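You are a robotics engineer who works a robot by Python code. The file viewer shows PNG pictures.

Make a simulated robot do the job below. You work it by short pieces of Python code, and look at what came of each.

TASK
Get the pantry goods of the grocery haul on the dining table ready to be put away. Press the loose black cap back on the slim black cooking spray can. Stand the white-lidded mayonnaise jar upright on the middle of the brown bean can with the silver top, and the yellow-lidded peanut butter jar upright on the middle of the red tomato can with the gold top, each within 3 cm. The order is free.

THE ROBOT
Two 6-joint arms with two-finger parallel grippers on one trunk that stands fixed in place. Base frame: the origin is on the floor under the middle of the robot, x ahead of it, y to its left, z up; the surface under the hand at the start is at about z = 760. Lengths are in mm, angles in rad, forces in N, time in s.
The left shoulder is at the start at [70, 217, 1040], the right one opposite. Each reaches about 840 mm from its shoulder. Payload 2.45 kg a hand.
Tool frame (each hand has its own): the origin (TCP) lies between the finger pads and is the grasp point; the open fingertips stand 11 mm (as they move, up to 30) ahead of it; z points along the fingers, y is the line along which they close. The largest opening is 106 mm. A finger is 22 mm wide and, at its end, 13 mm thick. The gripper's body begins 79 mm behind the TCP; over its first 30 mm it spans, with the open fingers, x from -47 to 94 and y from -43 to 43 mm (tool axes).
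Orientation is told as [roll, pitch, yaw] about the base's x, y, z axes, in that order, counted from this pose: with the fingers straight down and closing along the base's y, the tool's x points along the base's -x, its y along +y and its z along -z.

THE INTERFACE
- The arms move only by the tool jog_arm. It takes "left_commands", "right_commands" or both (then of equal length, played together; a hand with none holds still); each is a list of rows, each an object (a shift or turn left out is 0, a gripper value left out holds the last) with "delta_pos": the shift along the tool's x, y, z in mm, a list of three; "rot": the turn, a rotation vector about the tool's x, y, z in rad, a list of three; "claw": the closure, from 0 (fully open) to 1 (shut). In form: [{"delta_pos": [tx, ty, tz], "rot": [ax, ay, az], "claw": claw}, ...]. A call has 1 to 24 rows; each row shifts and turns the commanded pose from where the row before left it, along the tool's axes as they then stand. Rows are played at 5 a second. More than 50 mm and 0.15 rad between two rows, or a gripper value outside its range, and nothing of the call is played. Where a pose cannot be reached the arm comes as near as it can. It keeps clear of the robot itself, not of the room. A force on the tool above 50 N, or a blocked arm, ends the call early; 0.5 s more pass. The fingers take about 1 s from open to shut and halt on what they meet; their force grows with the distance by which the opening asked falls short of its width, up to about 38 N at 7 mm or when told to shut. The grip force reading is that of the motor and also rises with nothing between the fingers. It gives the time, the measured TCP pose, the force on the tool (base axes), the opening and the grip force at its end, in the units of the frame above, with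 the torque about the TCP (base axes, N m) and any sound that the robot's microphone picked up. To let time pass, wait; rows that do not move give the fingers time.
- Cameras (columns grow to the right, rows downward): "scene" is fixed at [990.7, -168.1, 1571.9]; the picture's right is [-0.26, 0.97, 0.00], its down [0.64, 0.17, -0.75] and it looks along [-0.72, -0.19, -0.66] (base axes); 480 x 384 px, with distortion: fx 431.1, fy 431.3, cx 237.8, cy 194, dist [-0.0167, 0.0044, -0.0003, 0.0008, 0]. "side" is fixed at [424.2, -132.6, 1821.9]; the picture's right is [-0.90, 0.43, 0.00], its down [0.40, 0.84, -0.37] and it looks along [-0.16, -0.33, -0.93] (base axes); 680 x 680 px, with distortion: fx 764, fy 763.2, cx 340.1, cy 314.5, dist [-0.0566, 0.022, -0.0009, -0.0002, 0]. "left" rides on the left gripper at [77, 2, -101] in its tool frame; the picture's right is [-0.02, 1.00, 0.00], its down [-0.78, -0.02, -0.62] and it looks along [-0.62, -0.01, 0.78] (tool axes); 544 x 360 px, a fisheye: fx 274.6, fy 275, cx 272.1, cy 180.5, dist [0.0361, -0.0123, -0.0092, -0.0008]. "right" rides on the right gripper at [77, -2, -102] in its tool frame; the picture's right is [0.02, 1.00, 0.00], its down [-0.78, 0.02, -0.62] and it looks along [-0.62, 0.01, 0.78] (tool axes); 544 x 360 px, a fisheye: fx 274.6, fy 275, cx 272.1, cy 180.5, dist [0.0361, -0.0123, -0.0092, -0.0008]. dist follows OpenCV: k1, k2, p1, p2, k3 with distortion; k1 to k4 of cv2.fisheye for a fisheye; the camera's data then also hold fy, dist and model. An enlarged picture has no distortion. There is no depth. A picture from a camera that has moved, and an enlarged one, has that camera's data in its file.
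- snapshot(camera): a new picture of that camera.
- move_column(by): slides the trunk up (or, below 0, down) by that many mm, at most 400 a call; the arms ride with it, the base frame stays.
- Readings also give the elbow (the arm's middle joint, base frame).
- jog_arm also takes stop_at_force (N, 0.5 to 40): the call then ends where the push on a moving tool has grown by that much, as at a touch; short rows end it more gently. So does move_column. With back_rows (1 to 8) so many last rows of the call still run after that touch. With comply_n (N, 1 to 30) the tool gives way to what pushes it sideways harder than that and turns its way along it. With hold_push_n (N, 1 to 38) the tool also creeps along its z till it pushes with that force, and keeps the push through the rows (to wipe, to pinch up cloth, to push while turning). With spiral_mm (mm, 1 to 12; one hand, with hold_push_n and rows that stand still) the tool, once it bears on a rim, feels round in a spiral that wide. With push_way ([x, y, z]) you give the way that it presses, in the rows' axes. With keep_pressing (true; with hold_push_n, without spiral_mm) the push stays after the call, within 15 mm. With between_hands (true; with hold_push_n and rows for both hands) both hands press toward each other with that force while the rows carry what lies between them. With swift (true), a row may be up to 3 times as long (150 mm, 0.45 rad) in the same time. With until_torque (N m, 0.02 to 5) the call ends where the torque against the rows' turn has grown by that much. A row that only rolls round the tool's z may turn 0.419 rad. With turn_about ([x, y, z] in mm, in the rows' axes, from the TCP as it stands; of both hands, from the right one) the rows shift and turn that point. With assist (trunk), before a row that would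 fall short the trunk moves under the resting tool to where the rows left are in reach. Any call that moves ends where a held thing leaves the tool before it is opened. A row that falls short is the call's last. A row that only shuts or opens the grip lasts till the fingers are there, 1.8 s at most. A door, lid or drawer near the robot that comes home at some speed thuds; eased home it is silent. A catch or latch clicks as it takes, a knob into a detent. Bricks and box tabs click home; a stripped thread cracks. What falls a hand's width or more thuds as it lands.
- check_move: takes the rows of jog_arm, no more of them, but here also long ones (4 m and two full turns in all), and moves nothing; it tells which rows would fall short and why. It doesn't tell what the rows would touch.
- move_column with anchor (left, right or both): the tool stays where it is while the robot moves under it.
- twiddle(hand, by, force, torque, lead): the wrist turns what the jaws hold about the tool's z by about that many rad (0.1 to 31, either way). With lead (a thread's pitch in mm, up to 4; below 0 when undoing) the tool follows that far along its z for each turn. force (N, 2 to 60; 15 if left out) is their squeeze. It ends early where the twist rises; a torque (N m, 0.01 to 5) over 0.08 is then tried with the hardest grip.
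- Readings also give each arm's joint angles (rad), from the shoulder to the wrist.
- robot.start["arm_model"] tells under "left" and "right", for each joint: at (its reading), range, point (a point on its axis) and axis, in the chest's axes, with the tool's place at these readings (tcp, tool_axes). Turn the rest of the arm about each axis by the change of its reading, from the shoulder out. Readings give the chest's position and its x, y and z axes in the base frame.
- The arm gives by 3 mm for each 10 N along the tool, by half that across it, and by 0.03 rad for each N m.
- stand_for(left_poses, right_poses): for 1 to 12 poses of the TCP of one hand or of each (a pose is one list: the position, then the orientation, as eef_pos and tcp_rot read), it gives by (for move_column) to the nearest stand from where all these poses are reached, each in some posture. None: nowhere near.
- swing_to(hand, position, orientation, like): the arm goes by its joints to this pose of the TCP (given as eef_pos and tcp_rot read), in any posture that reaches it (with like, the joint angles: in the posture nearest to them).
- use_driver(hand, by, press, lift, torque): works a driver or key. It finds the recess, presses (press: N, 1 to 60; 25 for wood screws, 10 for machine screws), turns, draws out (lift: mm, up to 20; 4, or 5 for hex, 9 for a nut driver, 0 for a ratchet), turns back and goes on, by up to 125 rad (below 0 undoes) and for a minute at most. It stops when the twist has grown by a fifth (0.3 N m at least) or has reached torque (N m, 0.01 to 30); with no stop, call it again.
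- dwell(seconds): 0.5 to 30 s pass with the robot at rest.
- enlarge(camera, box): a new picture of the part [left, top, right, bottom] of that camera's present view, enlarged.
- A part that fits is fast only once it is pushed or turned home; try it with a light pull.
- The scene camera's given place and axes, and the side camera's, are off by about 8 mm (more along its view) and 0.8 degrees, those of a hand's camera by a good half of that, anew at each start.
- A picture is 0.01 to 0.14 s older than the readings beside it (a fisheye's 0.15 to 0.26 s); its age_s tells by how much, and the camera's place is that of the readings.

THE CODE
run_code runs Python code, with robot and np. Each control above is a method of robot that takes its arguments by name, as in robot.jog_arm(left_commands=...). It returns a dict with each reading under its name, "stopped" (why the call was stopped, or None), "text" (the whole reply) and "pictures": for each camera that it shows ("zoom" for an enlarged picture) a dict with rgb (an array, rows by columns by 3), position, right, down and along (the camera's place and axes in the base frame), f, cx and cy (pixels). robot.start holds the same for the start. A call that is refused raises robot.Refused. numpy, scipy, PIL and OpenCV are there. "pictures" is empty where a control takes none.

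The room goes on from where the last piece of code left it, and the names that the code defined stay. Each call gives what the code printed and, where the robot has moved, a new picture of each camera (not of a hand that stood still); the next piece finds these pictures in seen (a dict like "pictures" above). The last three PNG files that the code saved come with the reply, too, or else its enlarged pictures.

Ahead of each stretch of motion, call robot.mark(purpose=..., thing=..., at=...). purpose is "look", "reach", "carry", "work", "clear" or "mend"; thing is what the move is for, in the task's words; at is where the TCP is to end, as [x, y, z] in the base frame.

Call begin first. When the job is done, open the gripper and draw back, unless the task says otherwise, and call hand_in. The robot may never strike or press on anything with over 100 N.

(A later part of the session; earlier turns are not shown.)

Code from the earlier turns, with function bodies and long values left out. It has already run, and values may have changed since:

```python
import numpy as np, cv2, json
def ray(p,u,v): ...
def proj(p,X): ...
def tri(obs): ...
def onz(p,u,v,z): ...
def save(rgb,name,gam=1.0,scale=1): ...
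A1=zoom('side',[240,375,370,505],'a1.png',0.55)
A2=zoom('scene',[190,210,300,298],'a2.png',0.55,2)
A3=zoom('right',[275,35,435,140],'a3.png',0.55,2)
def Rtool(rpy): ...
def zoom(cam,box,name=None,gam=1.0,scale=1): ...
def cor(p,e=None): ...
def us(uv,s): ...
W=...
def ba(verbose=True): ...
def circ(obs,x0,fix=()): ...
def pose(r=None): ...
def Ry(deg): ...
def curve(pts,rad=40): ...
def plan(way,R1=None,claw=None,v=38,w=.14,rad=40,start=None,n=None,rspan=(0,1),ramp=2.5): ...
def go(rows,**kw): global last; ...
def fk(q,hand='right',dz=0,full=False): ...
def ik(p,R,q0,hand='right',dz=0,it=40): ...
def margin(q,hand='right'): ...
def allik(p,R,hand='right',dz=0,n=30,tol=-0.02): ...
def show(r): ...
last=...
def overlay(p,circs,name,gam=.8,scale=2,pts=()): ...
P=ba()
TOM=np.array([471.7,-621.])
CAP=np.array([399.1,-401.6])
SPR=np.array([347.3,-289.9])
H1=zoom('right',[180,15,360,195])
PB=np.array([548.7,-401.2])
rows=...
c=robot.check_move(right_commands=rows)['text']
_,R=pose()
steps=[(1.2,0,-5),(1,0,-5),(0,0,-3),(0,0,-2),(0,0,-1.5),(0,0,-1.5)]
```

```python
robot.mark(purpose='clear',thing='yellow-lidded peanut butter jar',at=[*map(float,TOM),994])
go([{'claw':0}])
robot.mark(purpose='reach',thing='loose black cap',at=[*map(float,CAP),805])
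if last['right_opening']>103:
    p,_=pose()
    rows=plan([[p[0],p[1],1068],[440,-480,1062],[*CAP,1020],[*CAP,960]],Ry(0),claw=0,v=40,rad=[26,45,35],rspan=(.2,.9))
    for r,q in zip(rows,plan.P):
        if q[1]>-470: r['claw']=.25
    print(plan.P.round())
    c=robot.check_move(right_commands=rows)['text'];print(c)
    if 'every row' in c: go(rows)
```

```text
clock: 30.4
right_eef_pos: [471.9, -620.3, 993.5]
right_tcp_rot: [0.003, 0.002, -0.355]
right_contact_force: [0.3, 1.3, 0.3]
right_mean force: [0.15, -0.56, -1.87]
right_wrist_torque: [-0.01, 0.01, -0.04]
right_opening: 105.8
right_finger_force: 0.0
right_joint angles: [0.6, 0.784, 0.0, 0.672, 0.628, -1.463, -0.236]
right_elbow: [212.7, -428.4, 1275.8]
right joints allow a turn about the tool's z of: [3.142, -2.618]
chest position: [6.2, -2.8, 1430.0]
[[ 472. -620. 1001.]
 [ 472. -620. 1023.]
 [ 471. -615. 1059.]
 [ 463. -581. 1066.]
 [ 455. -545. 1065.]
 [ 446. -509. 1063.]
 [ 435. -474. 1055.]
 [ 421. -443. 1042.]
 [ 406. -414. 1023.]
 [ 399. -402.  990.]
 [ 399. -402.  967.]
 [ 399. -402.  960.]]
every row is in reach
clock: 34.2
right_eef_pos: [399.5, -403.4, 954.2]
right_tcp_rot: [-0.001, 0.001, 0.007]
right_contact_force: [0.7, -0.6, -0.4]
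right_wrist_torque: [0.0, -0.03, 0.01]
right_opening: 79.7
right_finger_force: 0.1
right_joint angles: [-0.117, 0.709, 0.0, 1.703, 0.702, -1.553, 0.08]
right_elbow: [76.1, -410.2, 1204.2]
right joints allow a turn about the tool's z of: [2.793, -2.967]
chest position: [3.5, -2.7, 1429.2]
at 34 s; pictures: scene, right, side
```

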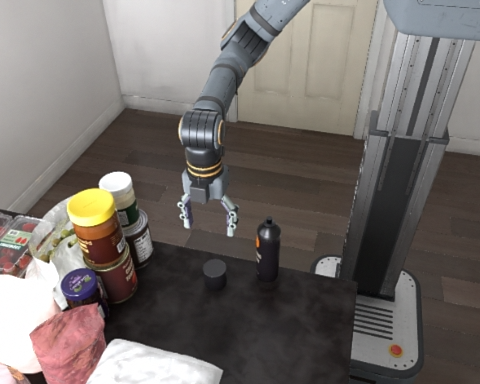

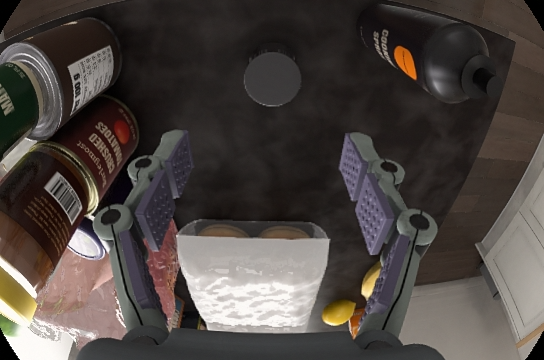

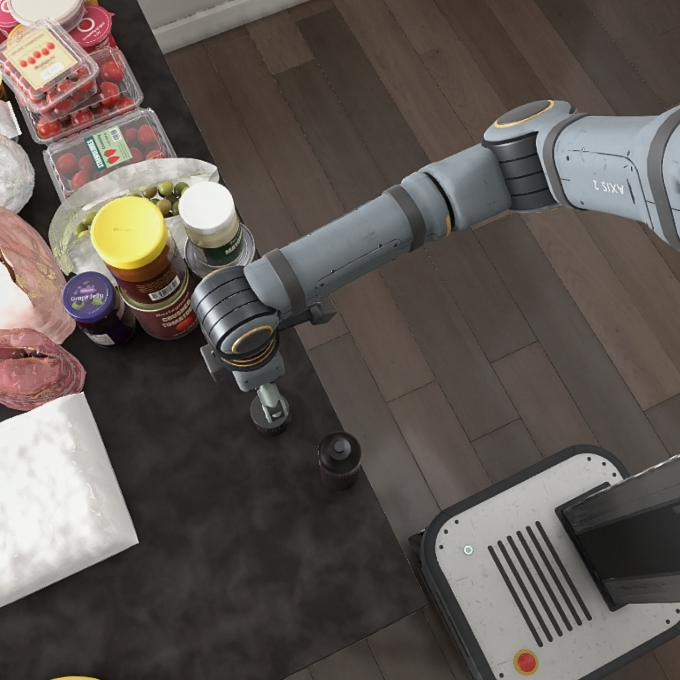

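```python
J1=zoom('right',[225,30,320,125])
overlay(J1,[(*CAP,807,26.4),(*CAP,760,26.4)],'j1.png',gam=.5,pts=[P['cap']])
print((proj(cor(J1),[P['cap']])+.5)*2-.5)
J2=zoom('right',[410,15,510,115])
overlay(J2,[(*SPR,904.6,26.4),(*SPR,927.9,13),(*SPR,941.9,6)],'j2.png',gam=.5,pts=[P['noz'],P['disc']])
print((proj(cor(J2),[P['noz'],P['disc']])+.5)*2-.5)
J3=zoom('scene',[165,180,305,295],'j3.png',.6,2)
Sc=pose()
```

```text
[[546.74890159 585.11013485]]
[[698.15991552 725.1932387 ]
 [564.81556369 686.12506489]]
at 34 s; pictures: j1.png, j2.png, j3.png
```

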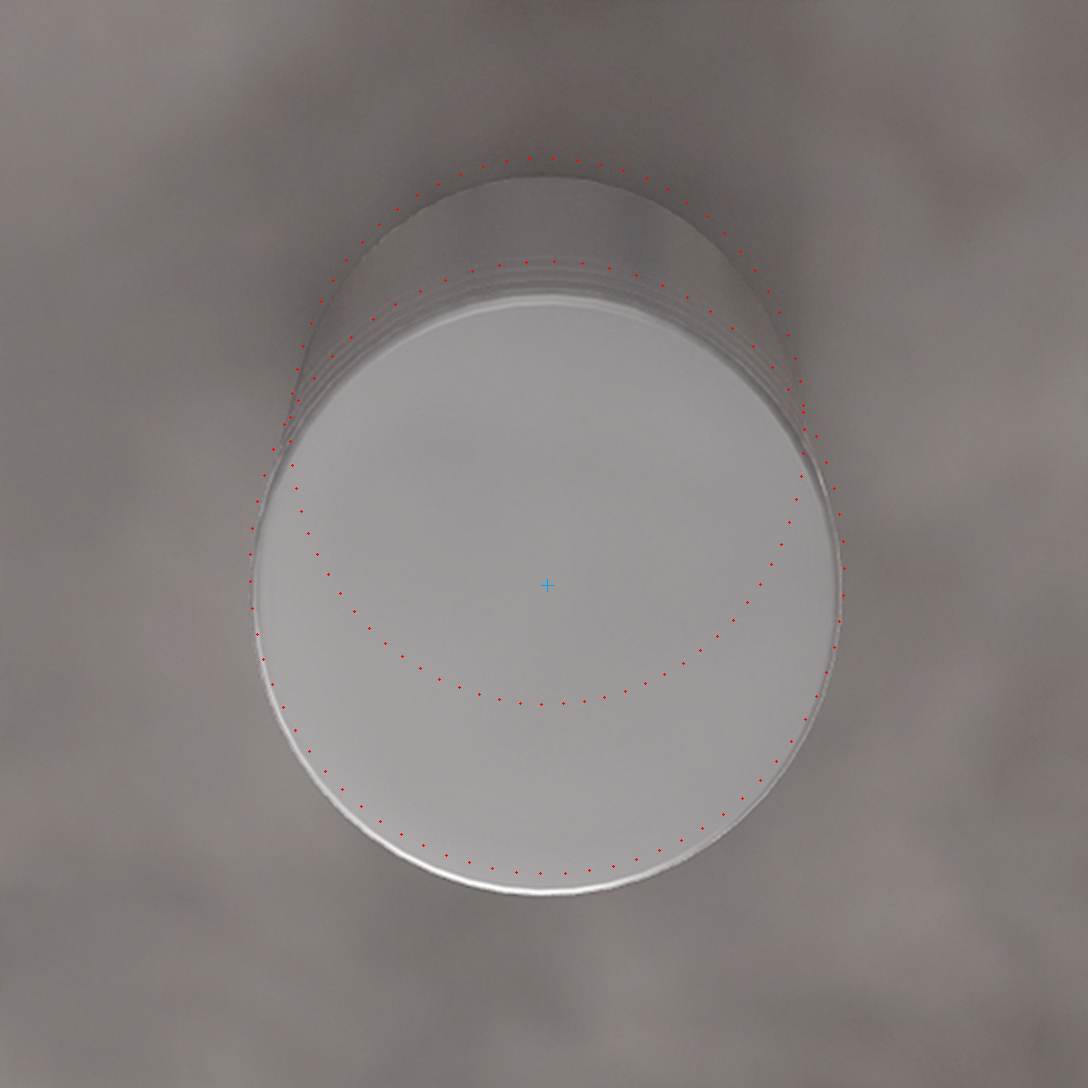

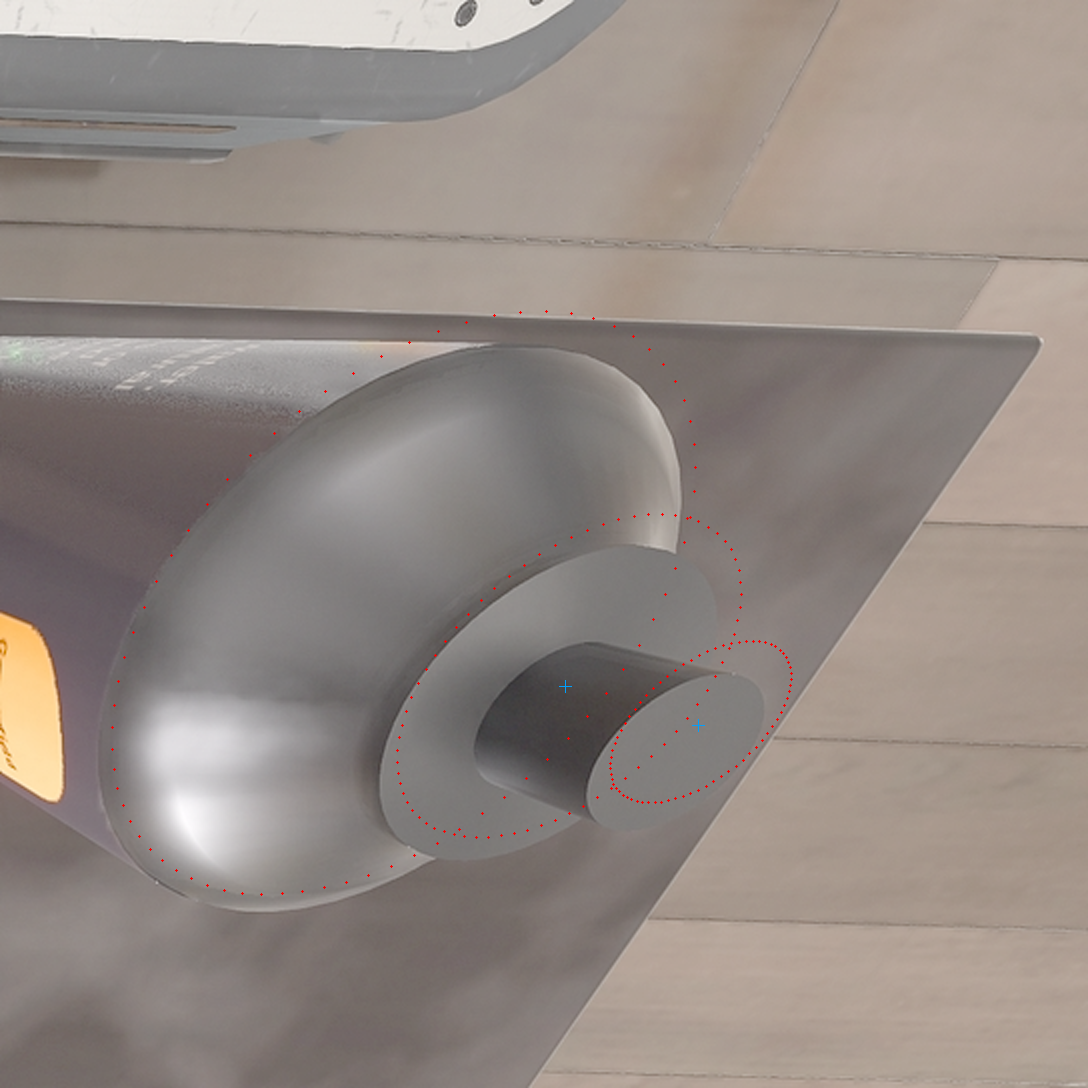

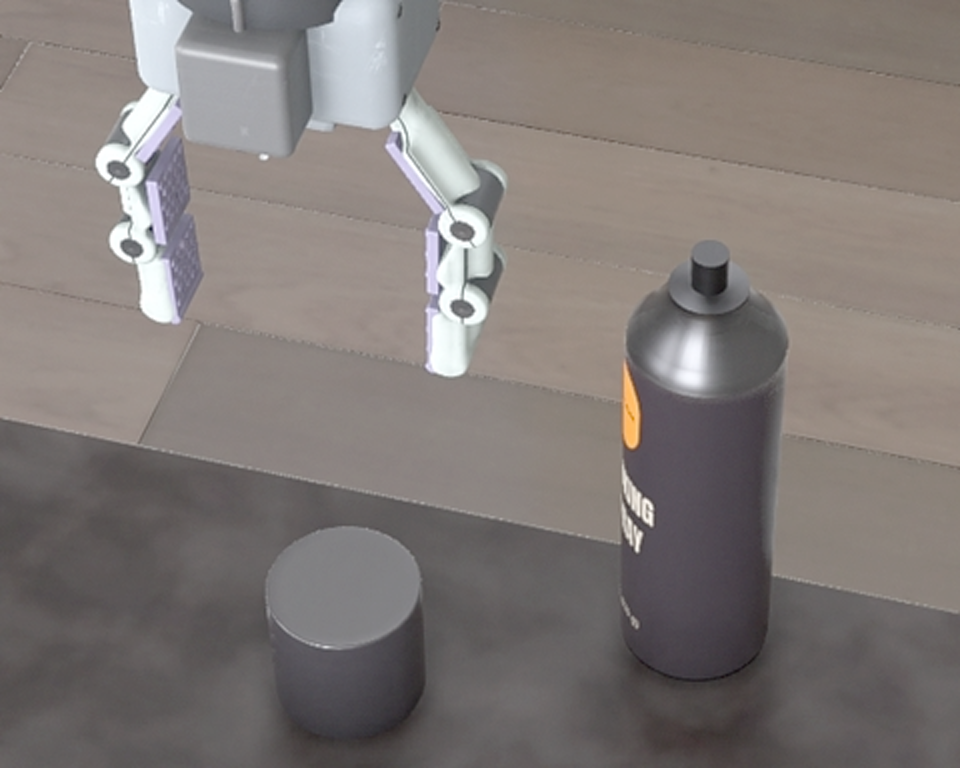

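```python
def cenpx(p,pts,s,x0):
    x,e=circ([(p,pts,s)],x0,fix=(2,));print(x,e);return tuple((proj(cor(p),x[:3])[0]+.5)*s-.5)
W['cap'].append((J1,cenpx(J1,[(253,600),(547,294),(842,595),(545,896),(335,385),(760,805)],2,[*CAP,806,26]),2))
W['noz'].append((J2,cenpx(J2,[(586,793),(725,673),(765,712),(628,831)],2,[*SPR,942,6]),2))
W['disc'].append((J2,cenpx(J2,[(380,785),(638,546),(718,625),(465,860)],2,[*SPR,928,13]),2))
P=ba()
print('cap top',circ([(A1,[(57,185),(160,82),(259,176),(158,278),(90,107),(230,245)],1),(A2,[(113,510),(222,426),(317,500),(207,585)],2),(A3,[(55,724),(152,631),(250,718),(155,815)],2),(J1,[(253,600),(547,294),(842,595),(545,896)],2)],[400,-400,807,26]))
print('cap bot',circ([(A1,[(170,319),(120,305),(240,290)],1),(J3,[(345,737),(300,722),(405,712)],2),(J1,[(547,176),(400,227),(700,228)],2)],[*P['cap'][:2],760,26.3],fix=(0,1)))
```

```text
[ 401.8 -401.5  806.    26.5] 0.06
[ 349.6 -290.4  942.     6. ] 0.02
[ 349.5 -290.3  928.    12.9] 0.02
side [ 1.   5.8 -7.1] [-0.12  0.1   0.45]
scene [-0.8 -4.7  2.7] [ 0.26 -0.98  0.62]
right [ 4.1 -0.2  3.5] [-0.1  -0.33  0.29]
left [-0.4 -1.3 -6.6] [ 0.27 -0.26  0.09]
G [ 12.7  67.3 -52.3  12.6  66.3 -19.9  11.2  54.   11.1]
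noz [ 349.1 -289.   941.8] [0.3 0.4 1.1]
disc [ 349.1 -288.9  927.7] [0.3 0.4 1.1]
cap [ 401.1 -401.2  807.8] [0.4 0.3 1.4]
bean [ 372.2 -622.2  872.7] [0.3 0.6 1.3]
tom [ 472.  -621.3  872.2] [0.4 0.7 1.3]
mayo [ 398.3 -534.6  876.7] [0.2 0.5 1.4]
pb1 [ 561.6 -410.   901.2] [0.4 0.3 1.2]
pb2 [ 541.4 -390.   901.2] [0.3 0.3 1.2]
beanlab [ 407.3 -589.3  855.7] [0.3 0.8 1.6]
beanlab2 [ 360.3 -574.8  857.3] [0.3 0.6 1.5]
pbbar [ 572.2 -362.5  804.4] [0.6 0.6 1.8]
rms 0.7019422195726758 [('scene', np.float64(-1.9)), ('left', np.float64(-1.9)), ('discright', np.float64(-2.0)), ('capright', np.float64(1.9)), ('beanscene', np.float64(-1.9))]
cap top (array([ 401. , -401.2,  808.3,   26.4]), 0.29)
cap bot (array([ 401.1, -401.2,  760.8,   26.5]), 0.38)
at 34 s; pictures: none, as the robot has not moved
```

```python
CAP=np.array([401.1,-401.4]);SPR=np.array([349.1,-289.3])
rows=plan([[*CAP,806]],Ry(0),claw=.25,v=38,ramp=2.5)
print(plan.P.round())
go(rows,)
p,_=pose()
if not last['stopped'] and np.abs(p[:2]-CAP).max()<2.5 and abs(p[2]-806)<5:
    go([{'claw':.7}])
K1=zoom('right',[170,60,370,260],'k1.png',.55,2)
K2=zoom('scene',[165,215,265,295],'k2.png',.55,2)
```

```text
[[ 400. -403.  948.]
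 [ 400. -403.  928.]
 [ 400. -403.  896.]
 [ 400. -402.  864.]
 [ 401. -402.  832.]
 [ 401. -401.  812.]
 [ 401. -401.  806.]]
clock: 36.2
right_eef_pos: [400.7, -401.8, 806.5]
right_tcp_rot: [-0.005, 0.001, -0.002]
right_contact_force: [-0.2, -0.6, 0.5]
right_wrist_torque: [0.01, -0.04, -0.01]
right_opening: 79.7
right_finger_force: 0.0
right_joint angles: [0.038, 0.412, 0.0, 1.157, 0.433, -1.23, -0.166]
right_elbow: [109.5, -336.4, 1160.3]
right joints allow a turn about the tool's z of: [3.142, -2.793]
chest position: [3.6, -2.4, 1429.2]
clock: 37.5
right_eef_pos: [400.7, -402.1, 806.7]
right_tcp_rot: [-0.001, 0.0, -0.003]
right_contact_force: [-0.1, -0.5, 0.6]
right_mean force: [0.1, -0.18, 0.12]
right_wrist_torque: [-0.05, -0.01, -0.03]
right_opening: 54.2
right_finger_force: 37.8
right_joint angles: [0.035, 0.415, 0.0, 1.161, 0.44, -1.227, -0.168]
right_elbow: [108.9, -334.8, 1157.0]
right joints allow a turn about the tool's z of: [3.142, -2.793]
chest position: [3.7, -2.4, 1429.2]
at 38 s; pictures: scene, right, side, k1.png, k2.png
```

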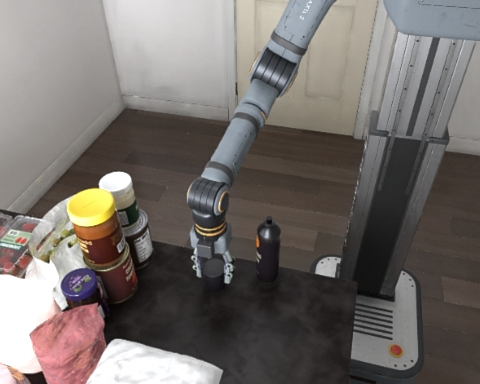

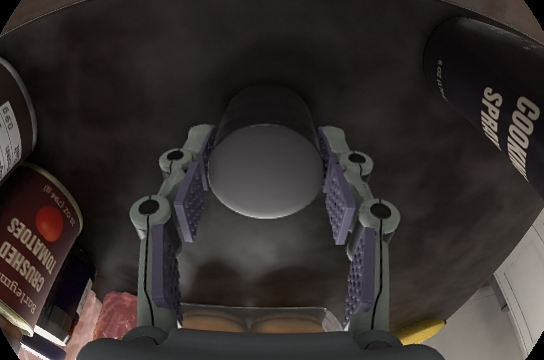

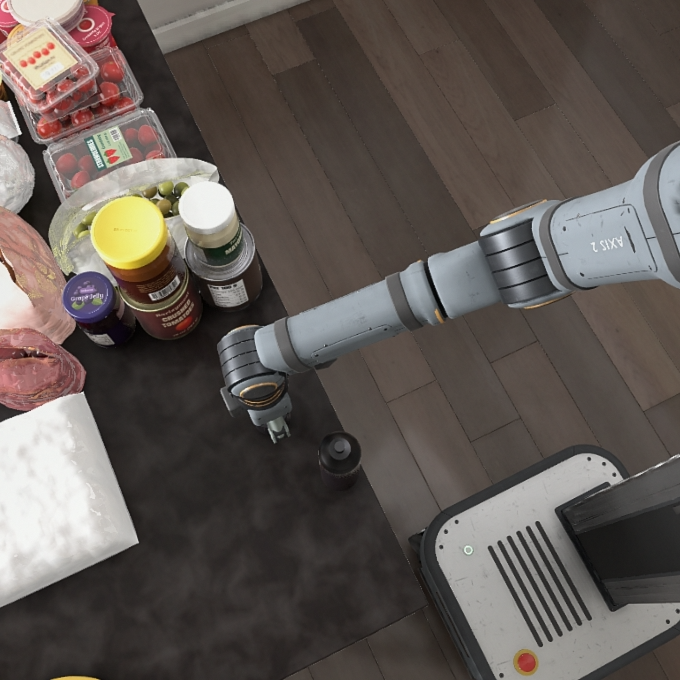

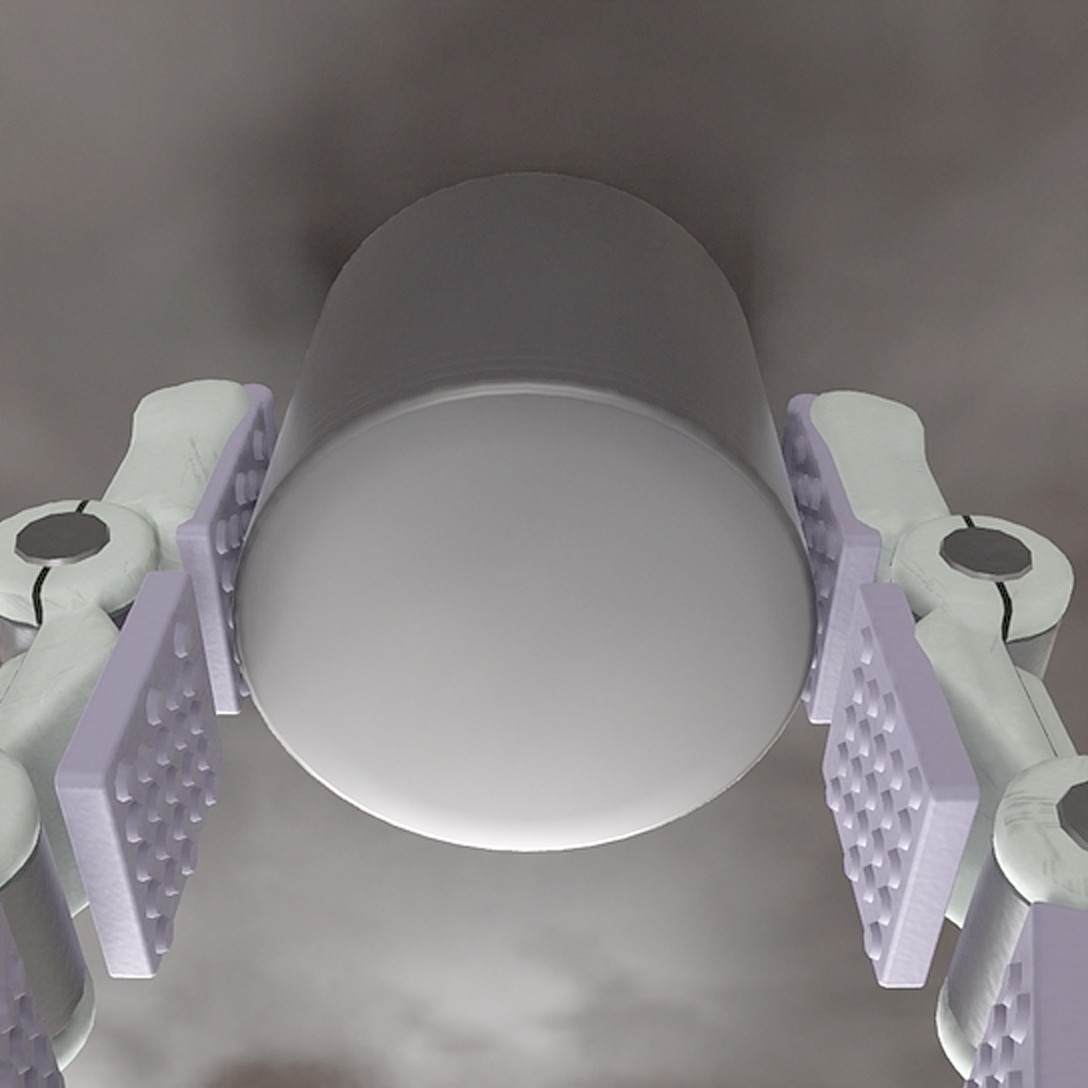

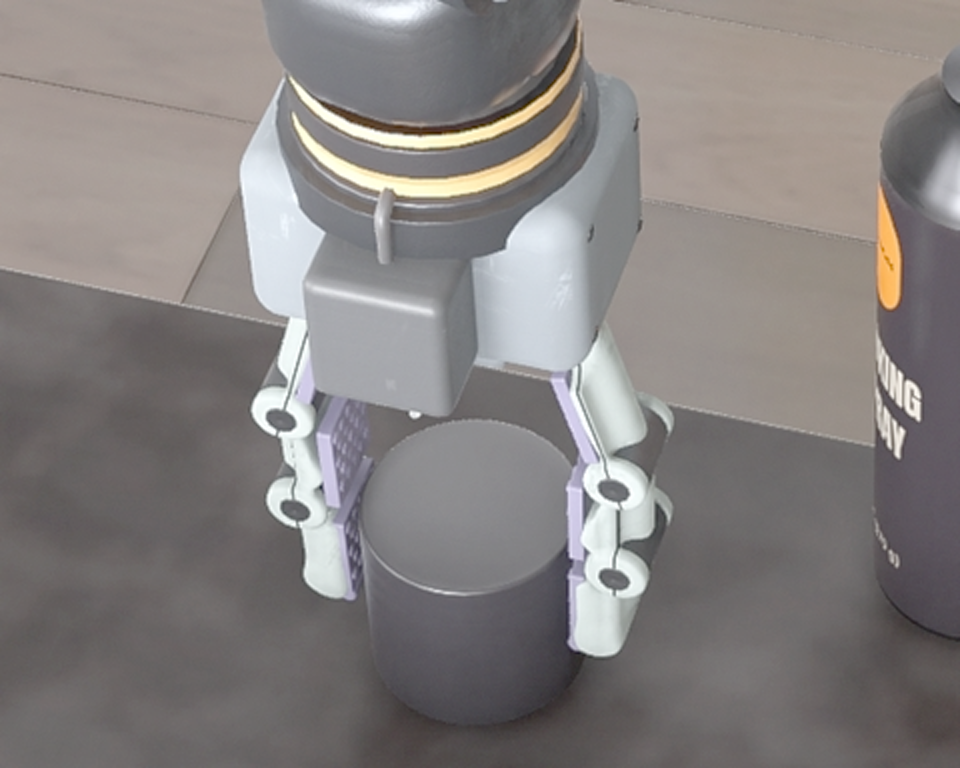

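```python
robot.mark(purpose='carry',thing='loose black cap',at=[*map(float,SPR),960])
rows=plan([[400,-400,935],[382,-361,1016],[*SPR,1016],[*SPR,994]],Ry(0),v=36,rad=[50,35,22],ramp=2.5)
print(plan.P.round())
c=robot.check_move(right_commands=rows)['text'];print(c)
if 'every row' in c: go(rows)
L1=zoom('right',[175,45,355,225],'l1.png',.55,2)
L2=zoom('scene',[220,165,320,265],'l2.png',.55,2)
L3=zoom('side',[285,380,400,495],'l3.png',.55,1.4)
```

```text
[[ 401. -402.  814.]
 [ 401. -402.  835.]
 [ 400. -401.  870.]
 [ 400. -400.  906.]
 [ 397. -393.  940.]
 [ 391. -382.  973.]
 [ 383. -364. 1002.]
 [ 370. -335. 1016.]
 [ 355. -303. 1015.]
 [ 349. -290. 1001.]
 [ 349. -289.  994.]]
every row is in reach
clock: 40.2
right_eef_pos: [348.0, -288.1, 993.3]
right_tcp_rot: [-0.001, 0.0, -0.003]
right_contact_force: [-0.1, 0.3, 0.2]
right_wrist_torque: [-0.03, 0.01, 0.0]
right_opening: 54.2
right_finger_force: 37.9
right_joint angles: [-0.257, 0.461, 0.0, 2.112, 0.456, -1.801, 0.241]
right_elbow: [29.3, -348.8, 1165.2]
right joints allow a turn about the tool's z of: [2.618, -3.142]
chest position: [3.4, -2.6, 1429.2]
at 40 s; pictures: scene, right, side, l1.png, l2.png, l3.png
```

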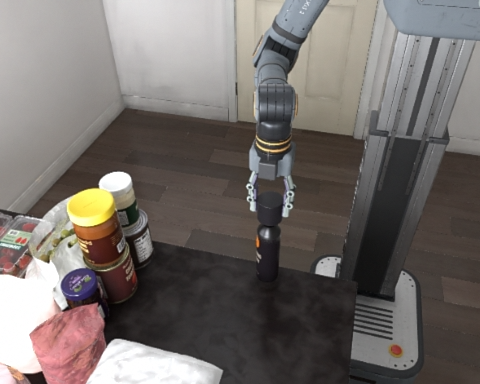

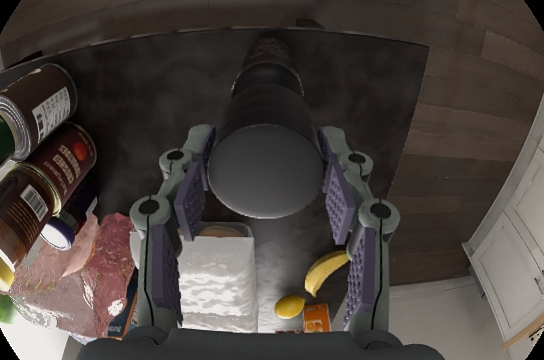

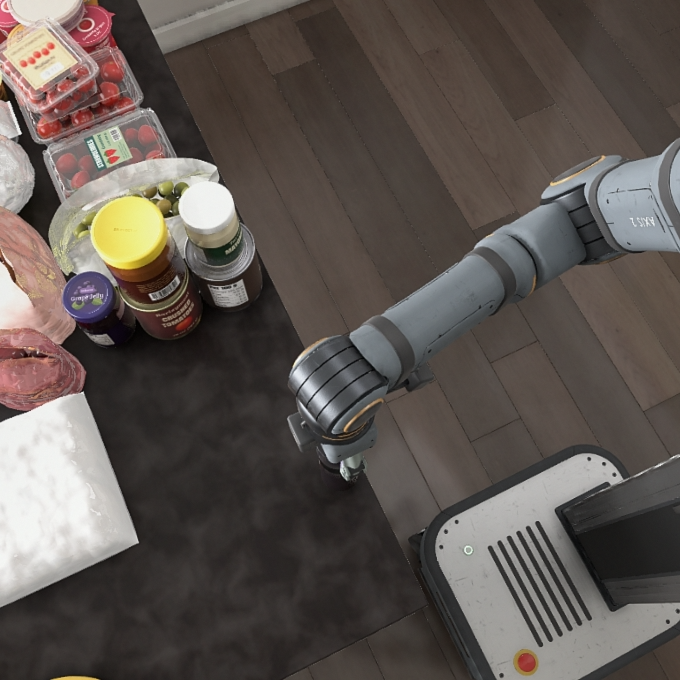

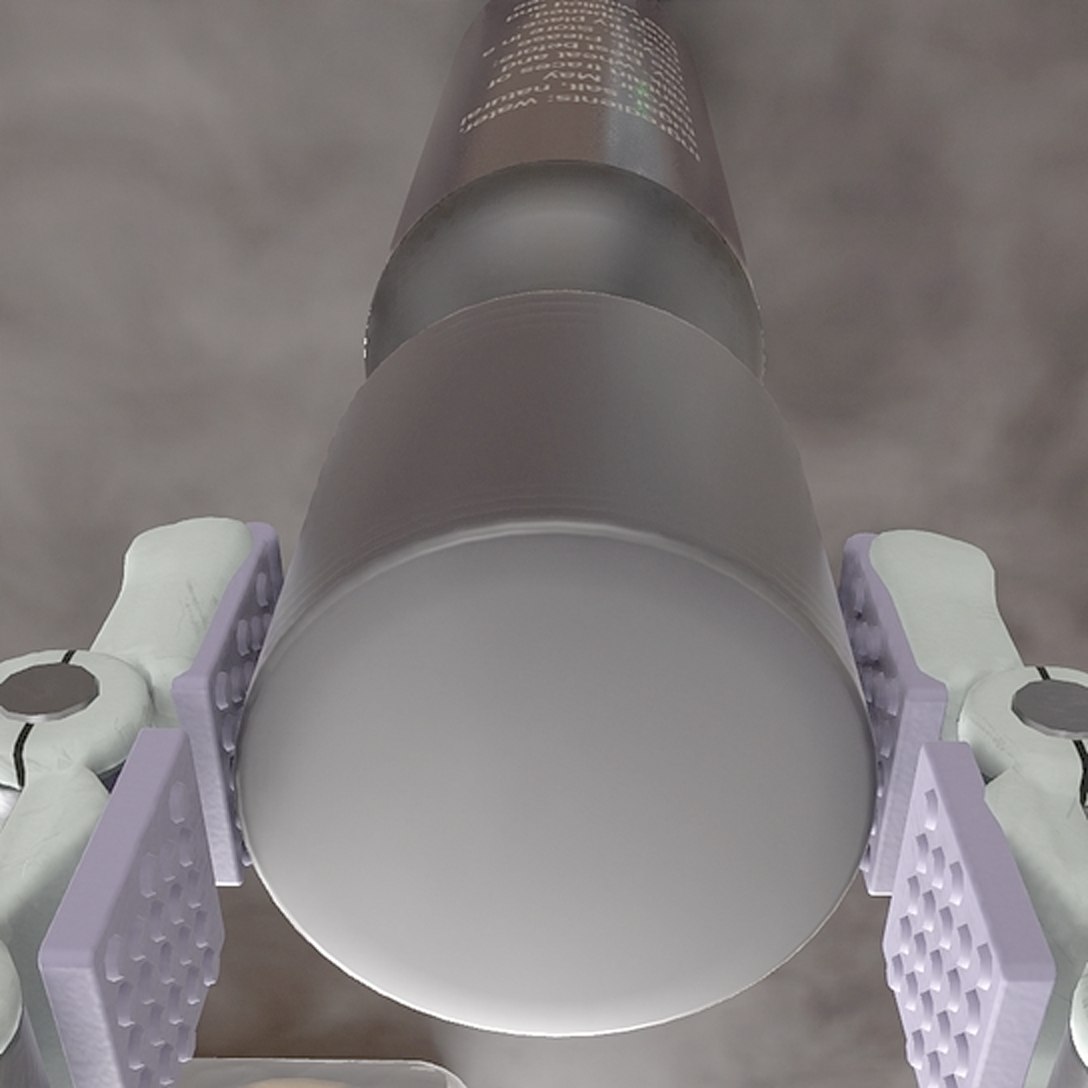

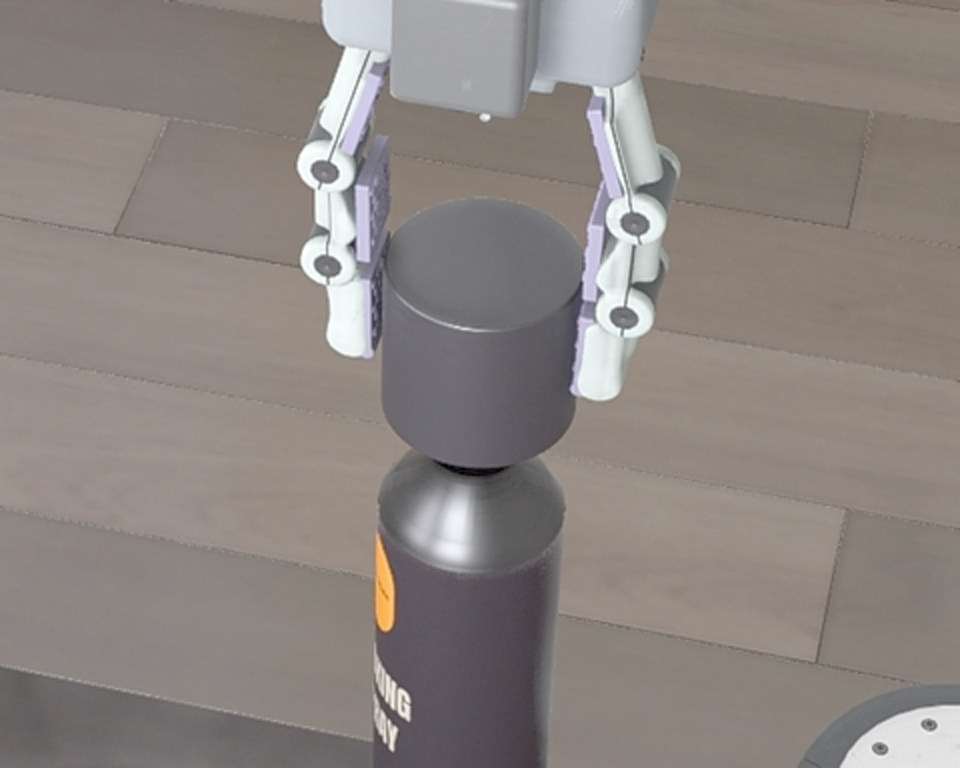

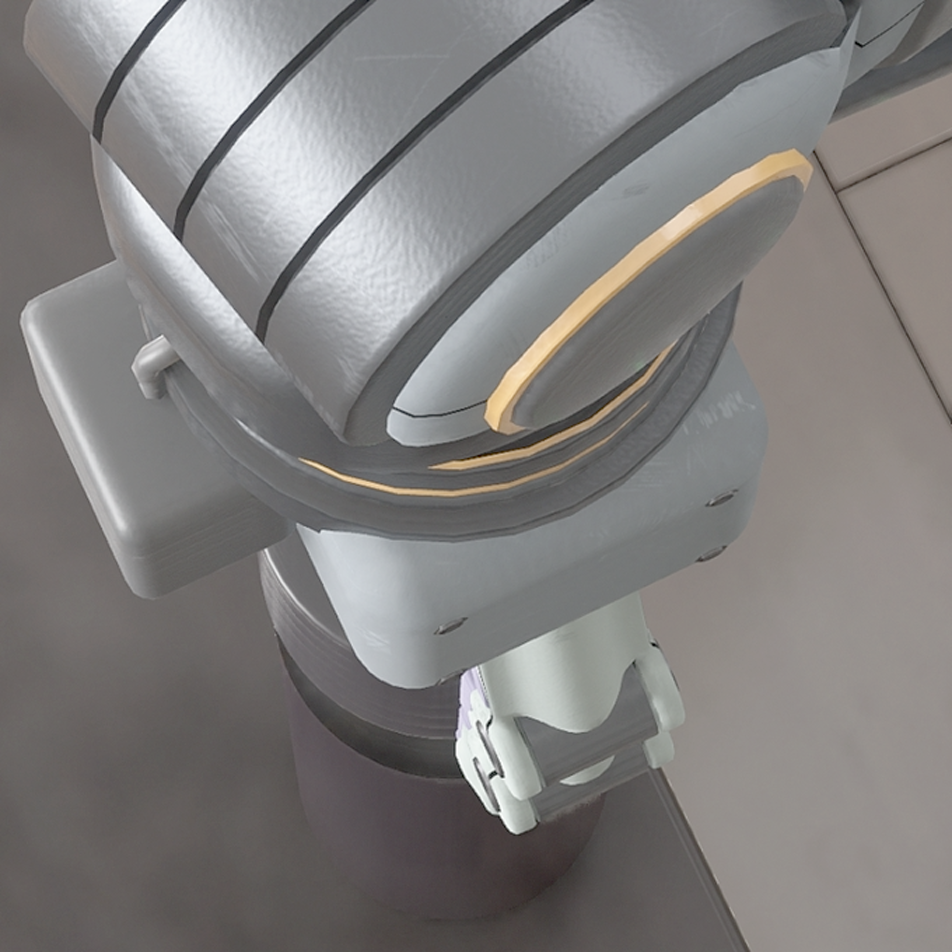

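```python
o_ct_h=(L1,[(238,780),(557,521),(876,790),(560,1037),(330,590),(790,600),(340,958),(780,958)],2)
o_cb_h=(L1,[(560,290),(440,320),(690,326),(375,370),(755,378)],2)
o_sh_h=(L1,[(565,160),(364,350),(765,355),(430,207),(700,213)],2)
o_ct_s=(L2,[(386,262),(487,198),(586,265),(484,330)],2)
o_cb_s=(L2,[(478,468),(420,452),(545,450)],2)
o_sh_s=(L2,[(377,505),(566,508),(470,573)],2)
o_cb_d=(L3,[(330,705),(400,735),(290,665)],1.4)
o_ct_d=(L3,[(262,560),(290,612),(340,650)],1.4)
o_sh_d=(L3,[(330,745),(410,778),(285,685)],1.4)
print('cap top',circ([o_ct_h,o_ct_s,o_ct_d],[348,-288,995,26.4]),'hand',circ([o_ct_h],[348,-288,995,26.4],fix=(3,)),'scene',circ([o_ct_s],[348,-288,995,26.4],fix=(2,)))
print('cap bot',circ([o_cb_h,o_cb_s,o_cb_d],[348,-288,947,26.4],fix=(3,)),'hand',circ([o_cb_h],[348,-288,946.6,26.4],fix=(2,3)))
print('shoulder',circ([o_sh_h,o_sh_s,o_sh_d],[348,-288,905,26.4],fix=(3,)),'hand',circ([o_sh_h],[348,-288,905,26.4],fix=(2,)),'scene',circ([o_sh_s],[348,-288,905,26.4],fix=(2,)))
print(circ([o_ct_s,o_ct_d],[348,-288,995,26.4],fix=(3,)),circ([o_cb_s,o_cb_d],[348,-288,947,26.4],fix=(3,)),circ([o_sh_s,o_sh_d],[348,-288,905,26.4],fix=(3,)))
```

```text
cap top (array([ 348.4, -288.4,  994.2,   27. ]), 1.15) hand (array([ 346.7, -288.5,  995.5,   26.4]), 0.32) scene (array([ 347.9, -288.6,  995. ,   26. ]), 0.08)
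cap bot (array([ 348.2, -288.1,  945.1,   26.4]), 1.39) hand (array([ 346.7, -288.8,  946.6,   26.4]), 0.06)
shoulder (array([ 347.5, -289.3,  902.1,   26.4]), 1.47) hand (array([ 344.6, -289.3,  905. ,   26. ]), 0.06) scene (array([ 348.7, -289.8,  905. ,   26.4]), 0.0)
(array([ 351.2, -287.9,  997.9,   26.4]), 0.44) (array([ 351.4, -288.4,  949.1,   26.4]), 0.2) (array([ 350.5, -289.3,  907. ,   26.4]), 0.24)
at 40 s; pictures: none, as the robot has not moved
```

```python
L4=zoom('right',[220,25,315,120])
overlay(L4,[(344.6,-289.3,905,26.0),(344.6,-289.3,761.8,26.0)],'l4.png',gam=.45)
overlay(L3,[(*SPR,905,26.4),(349.1,-288.3,946.6,26.4),(349.1,-288.3,995,26.4)],'l5.png',gam=.5,scale=1.5)
```

```text
at 40 s; pictures: l4.png, l5.png
```

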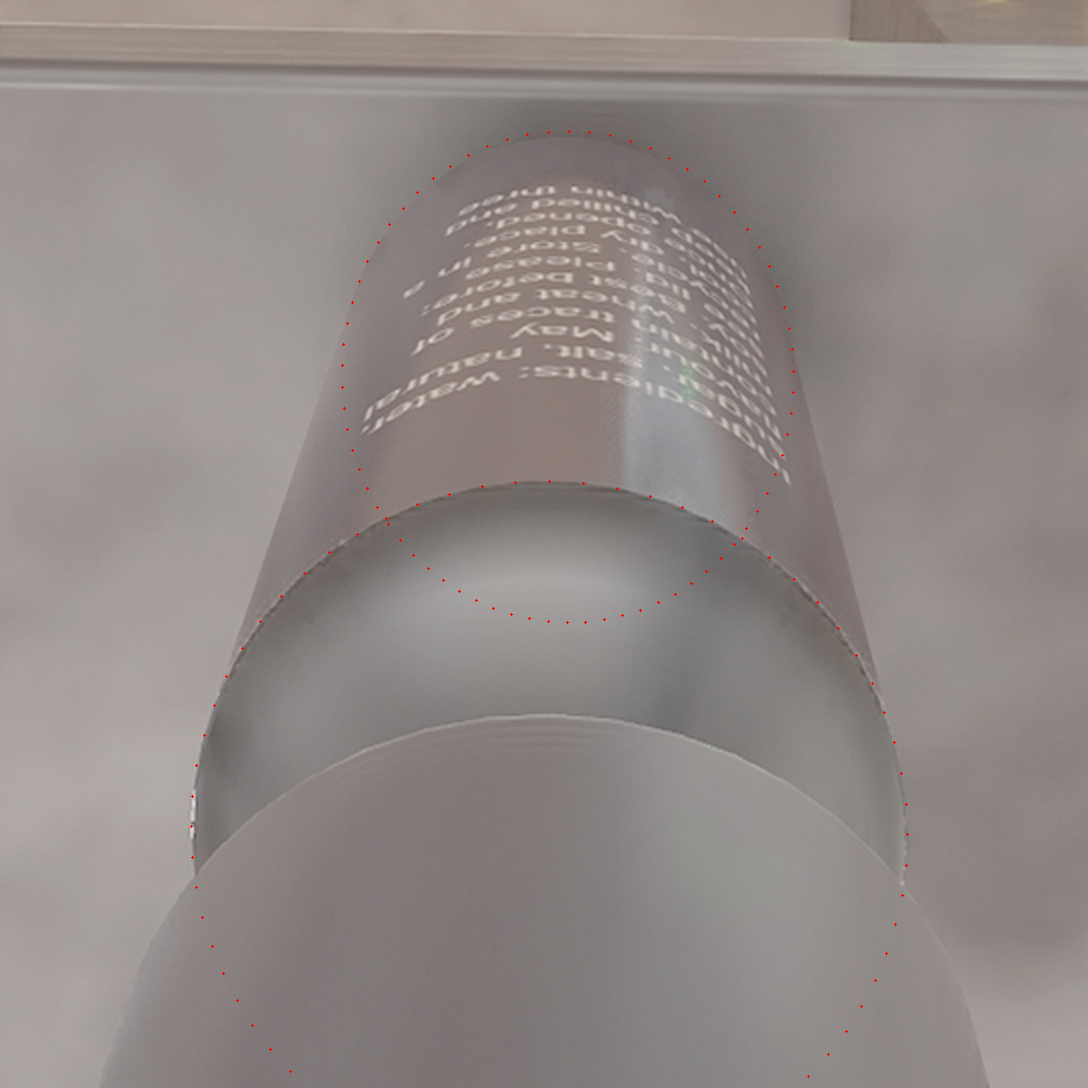

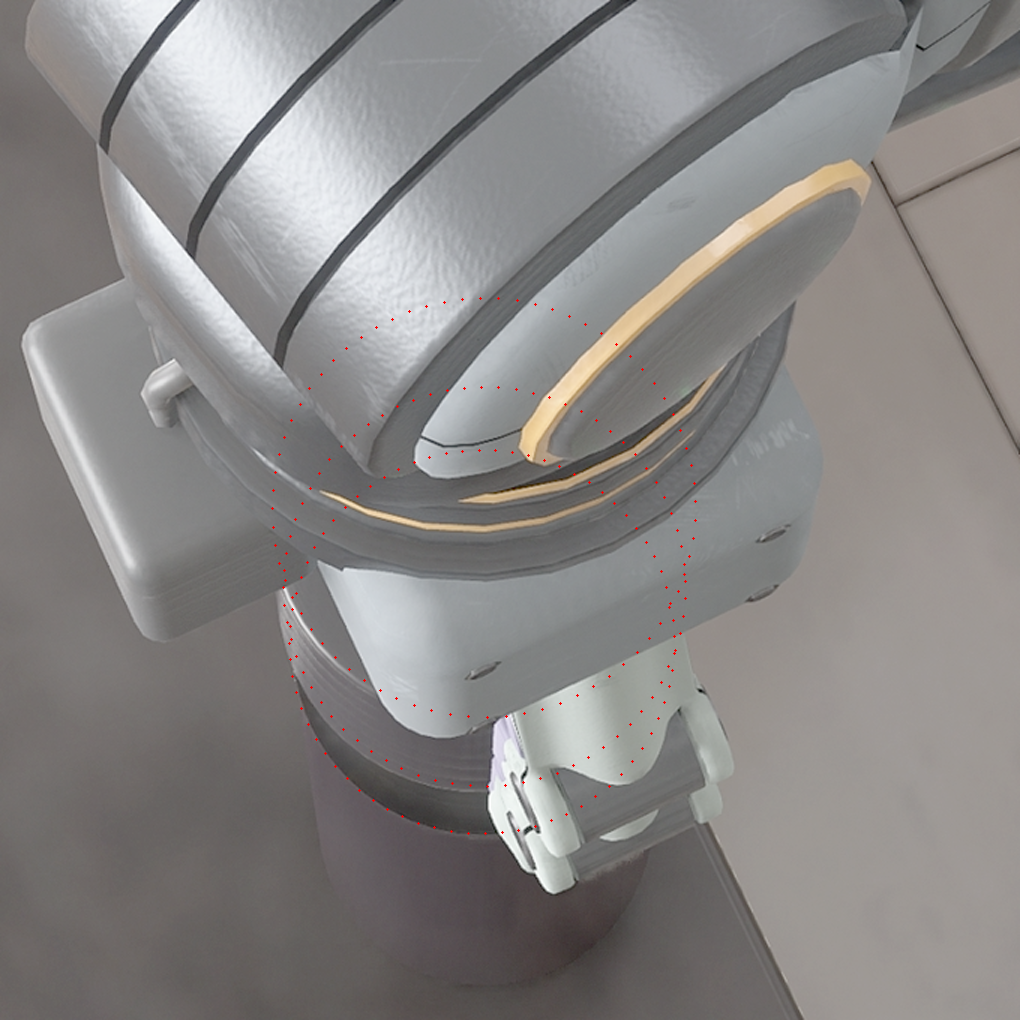

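```python
_,R=pose()
steps=[(-.6,-.5,-7),(-.6,-.4,-8),(0,0,-8),(0,0,-6)]
go([{'delta_pos':(R.T@np.array(s,float)).tolist()} for s in steps],stop_at_force=4)
M1=zoom('right',[210,30,325,145],'m1.png',.45,2)
M2=zoom('scene',[220,180,320,280],'m2.png',.55,2)
M3=zoom('side',[285,380,400,495],'m3.png',.55,1.4)
```

```text
clock: 41.8
right_eef_pos: [348.0, -288.3, 965.4]
right_tcp_rot: [-0.001, 0.0, -0.003]
right_contact_force: [1.1, -0.7, 0.1]
right_wrist_torque: [0.03, 0.02, -0.02]
right_opening: 54.2
right_finger_force: 37.8
right_joint angles: [-0.272, 0.41, 0.0, 2.042, 0.396, -1.73, 0.187]
right_elbow: [24.4, -334.4, 1159.7]
right joints allow a turn about the tool's z of: [2.793, -3.142]
chest position: [2.7, -1.7, 1429.2]
at 42 s; pictures: scene, right, side, m1.png, m2.png, m3.png
```

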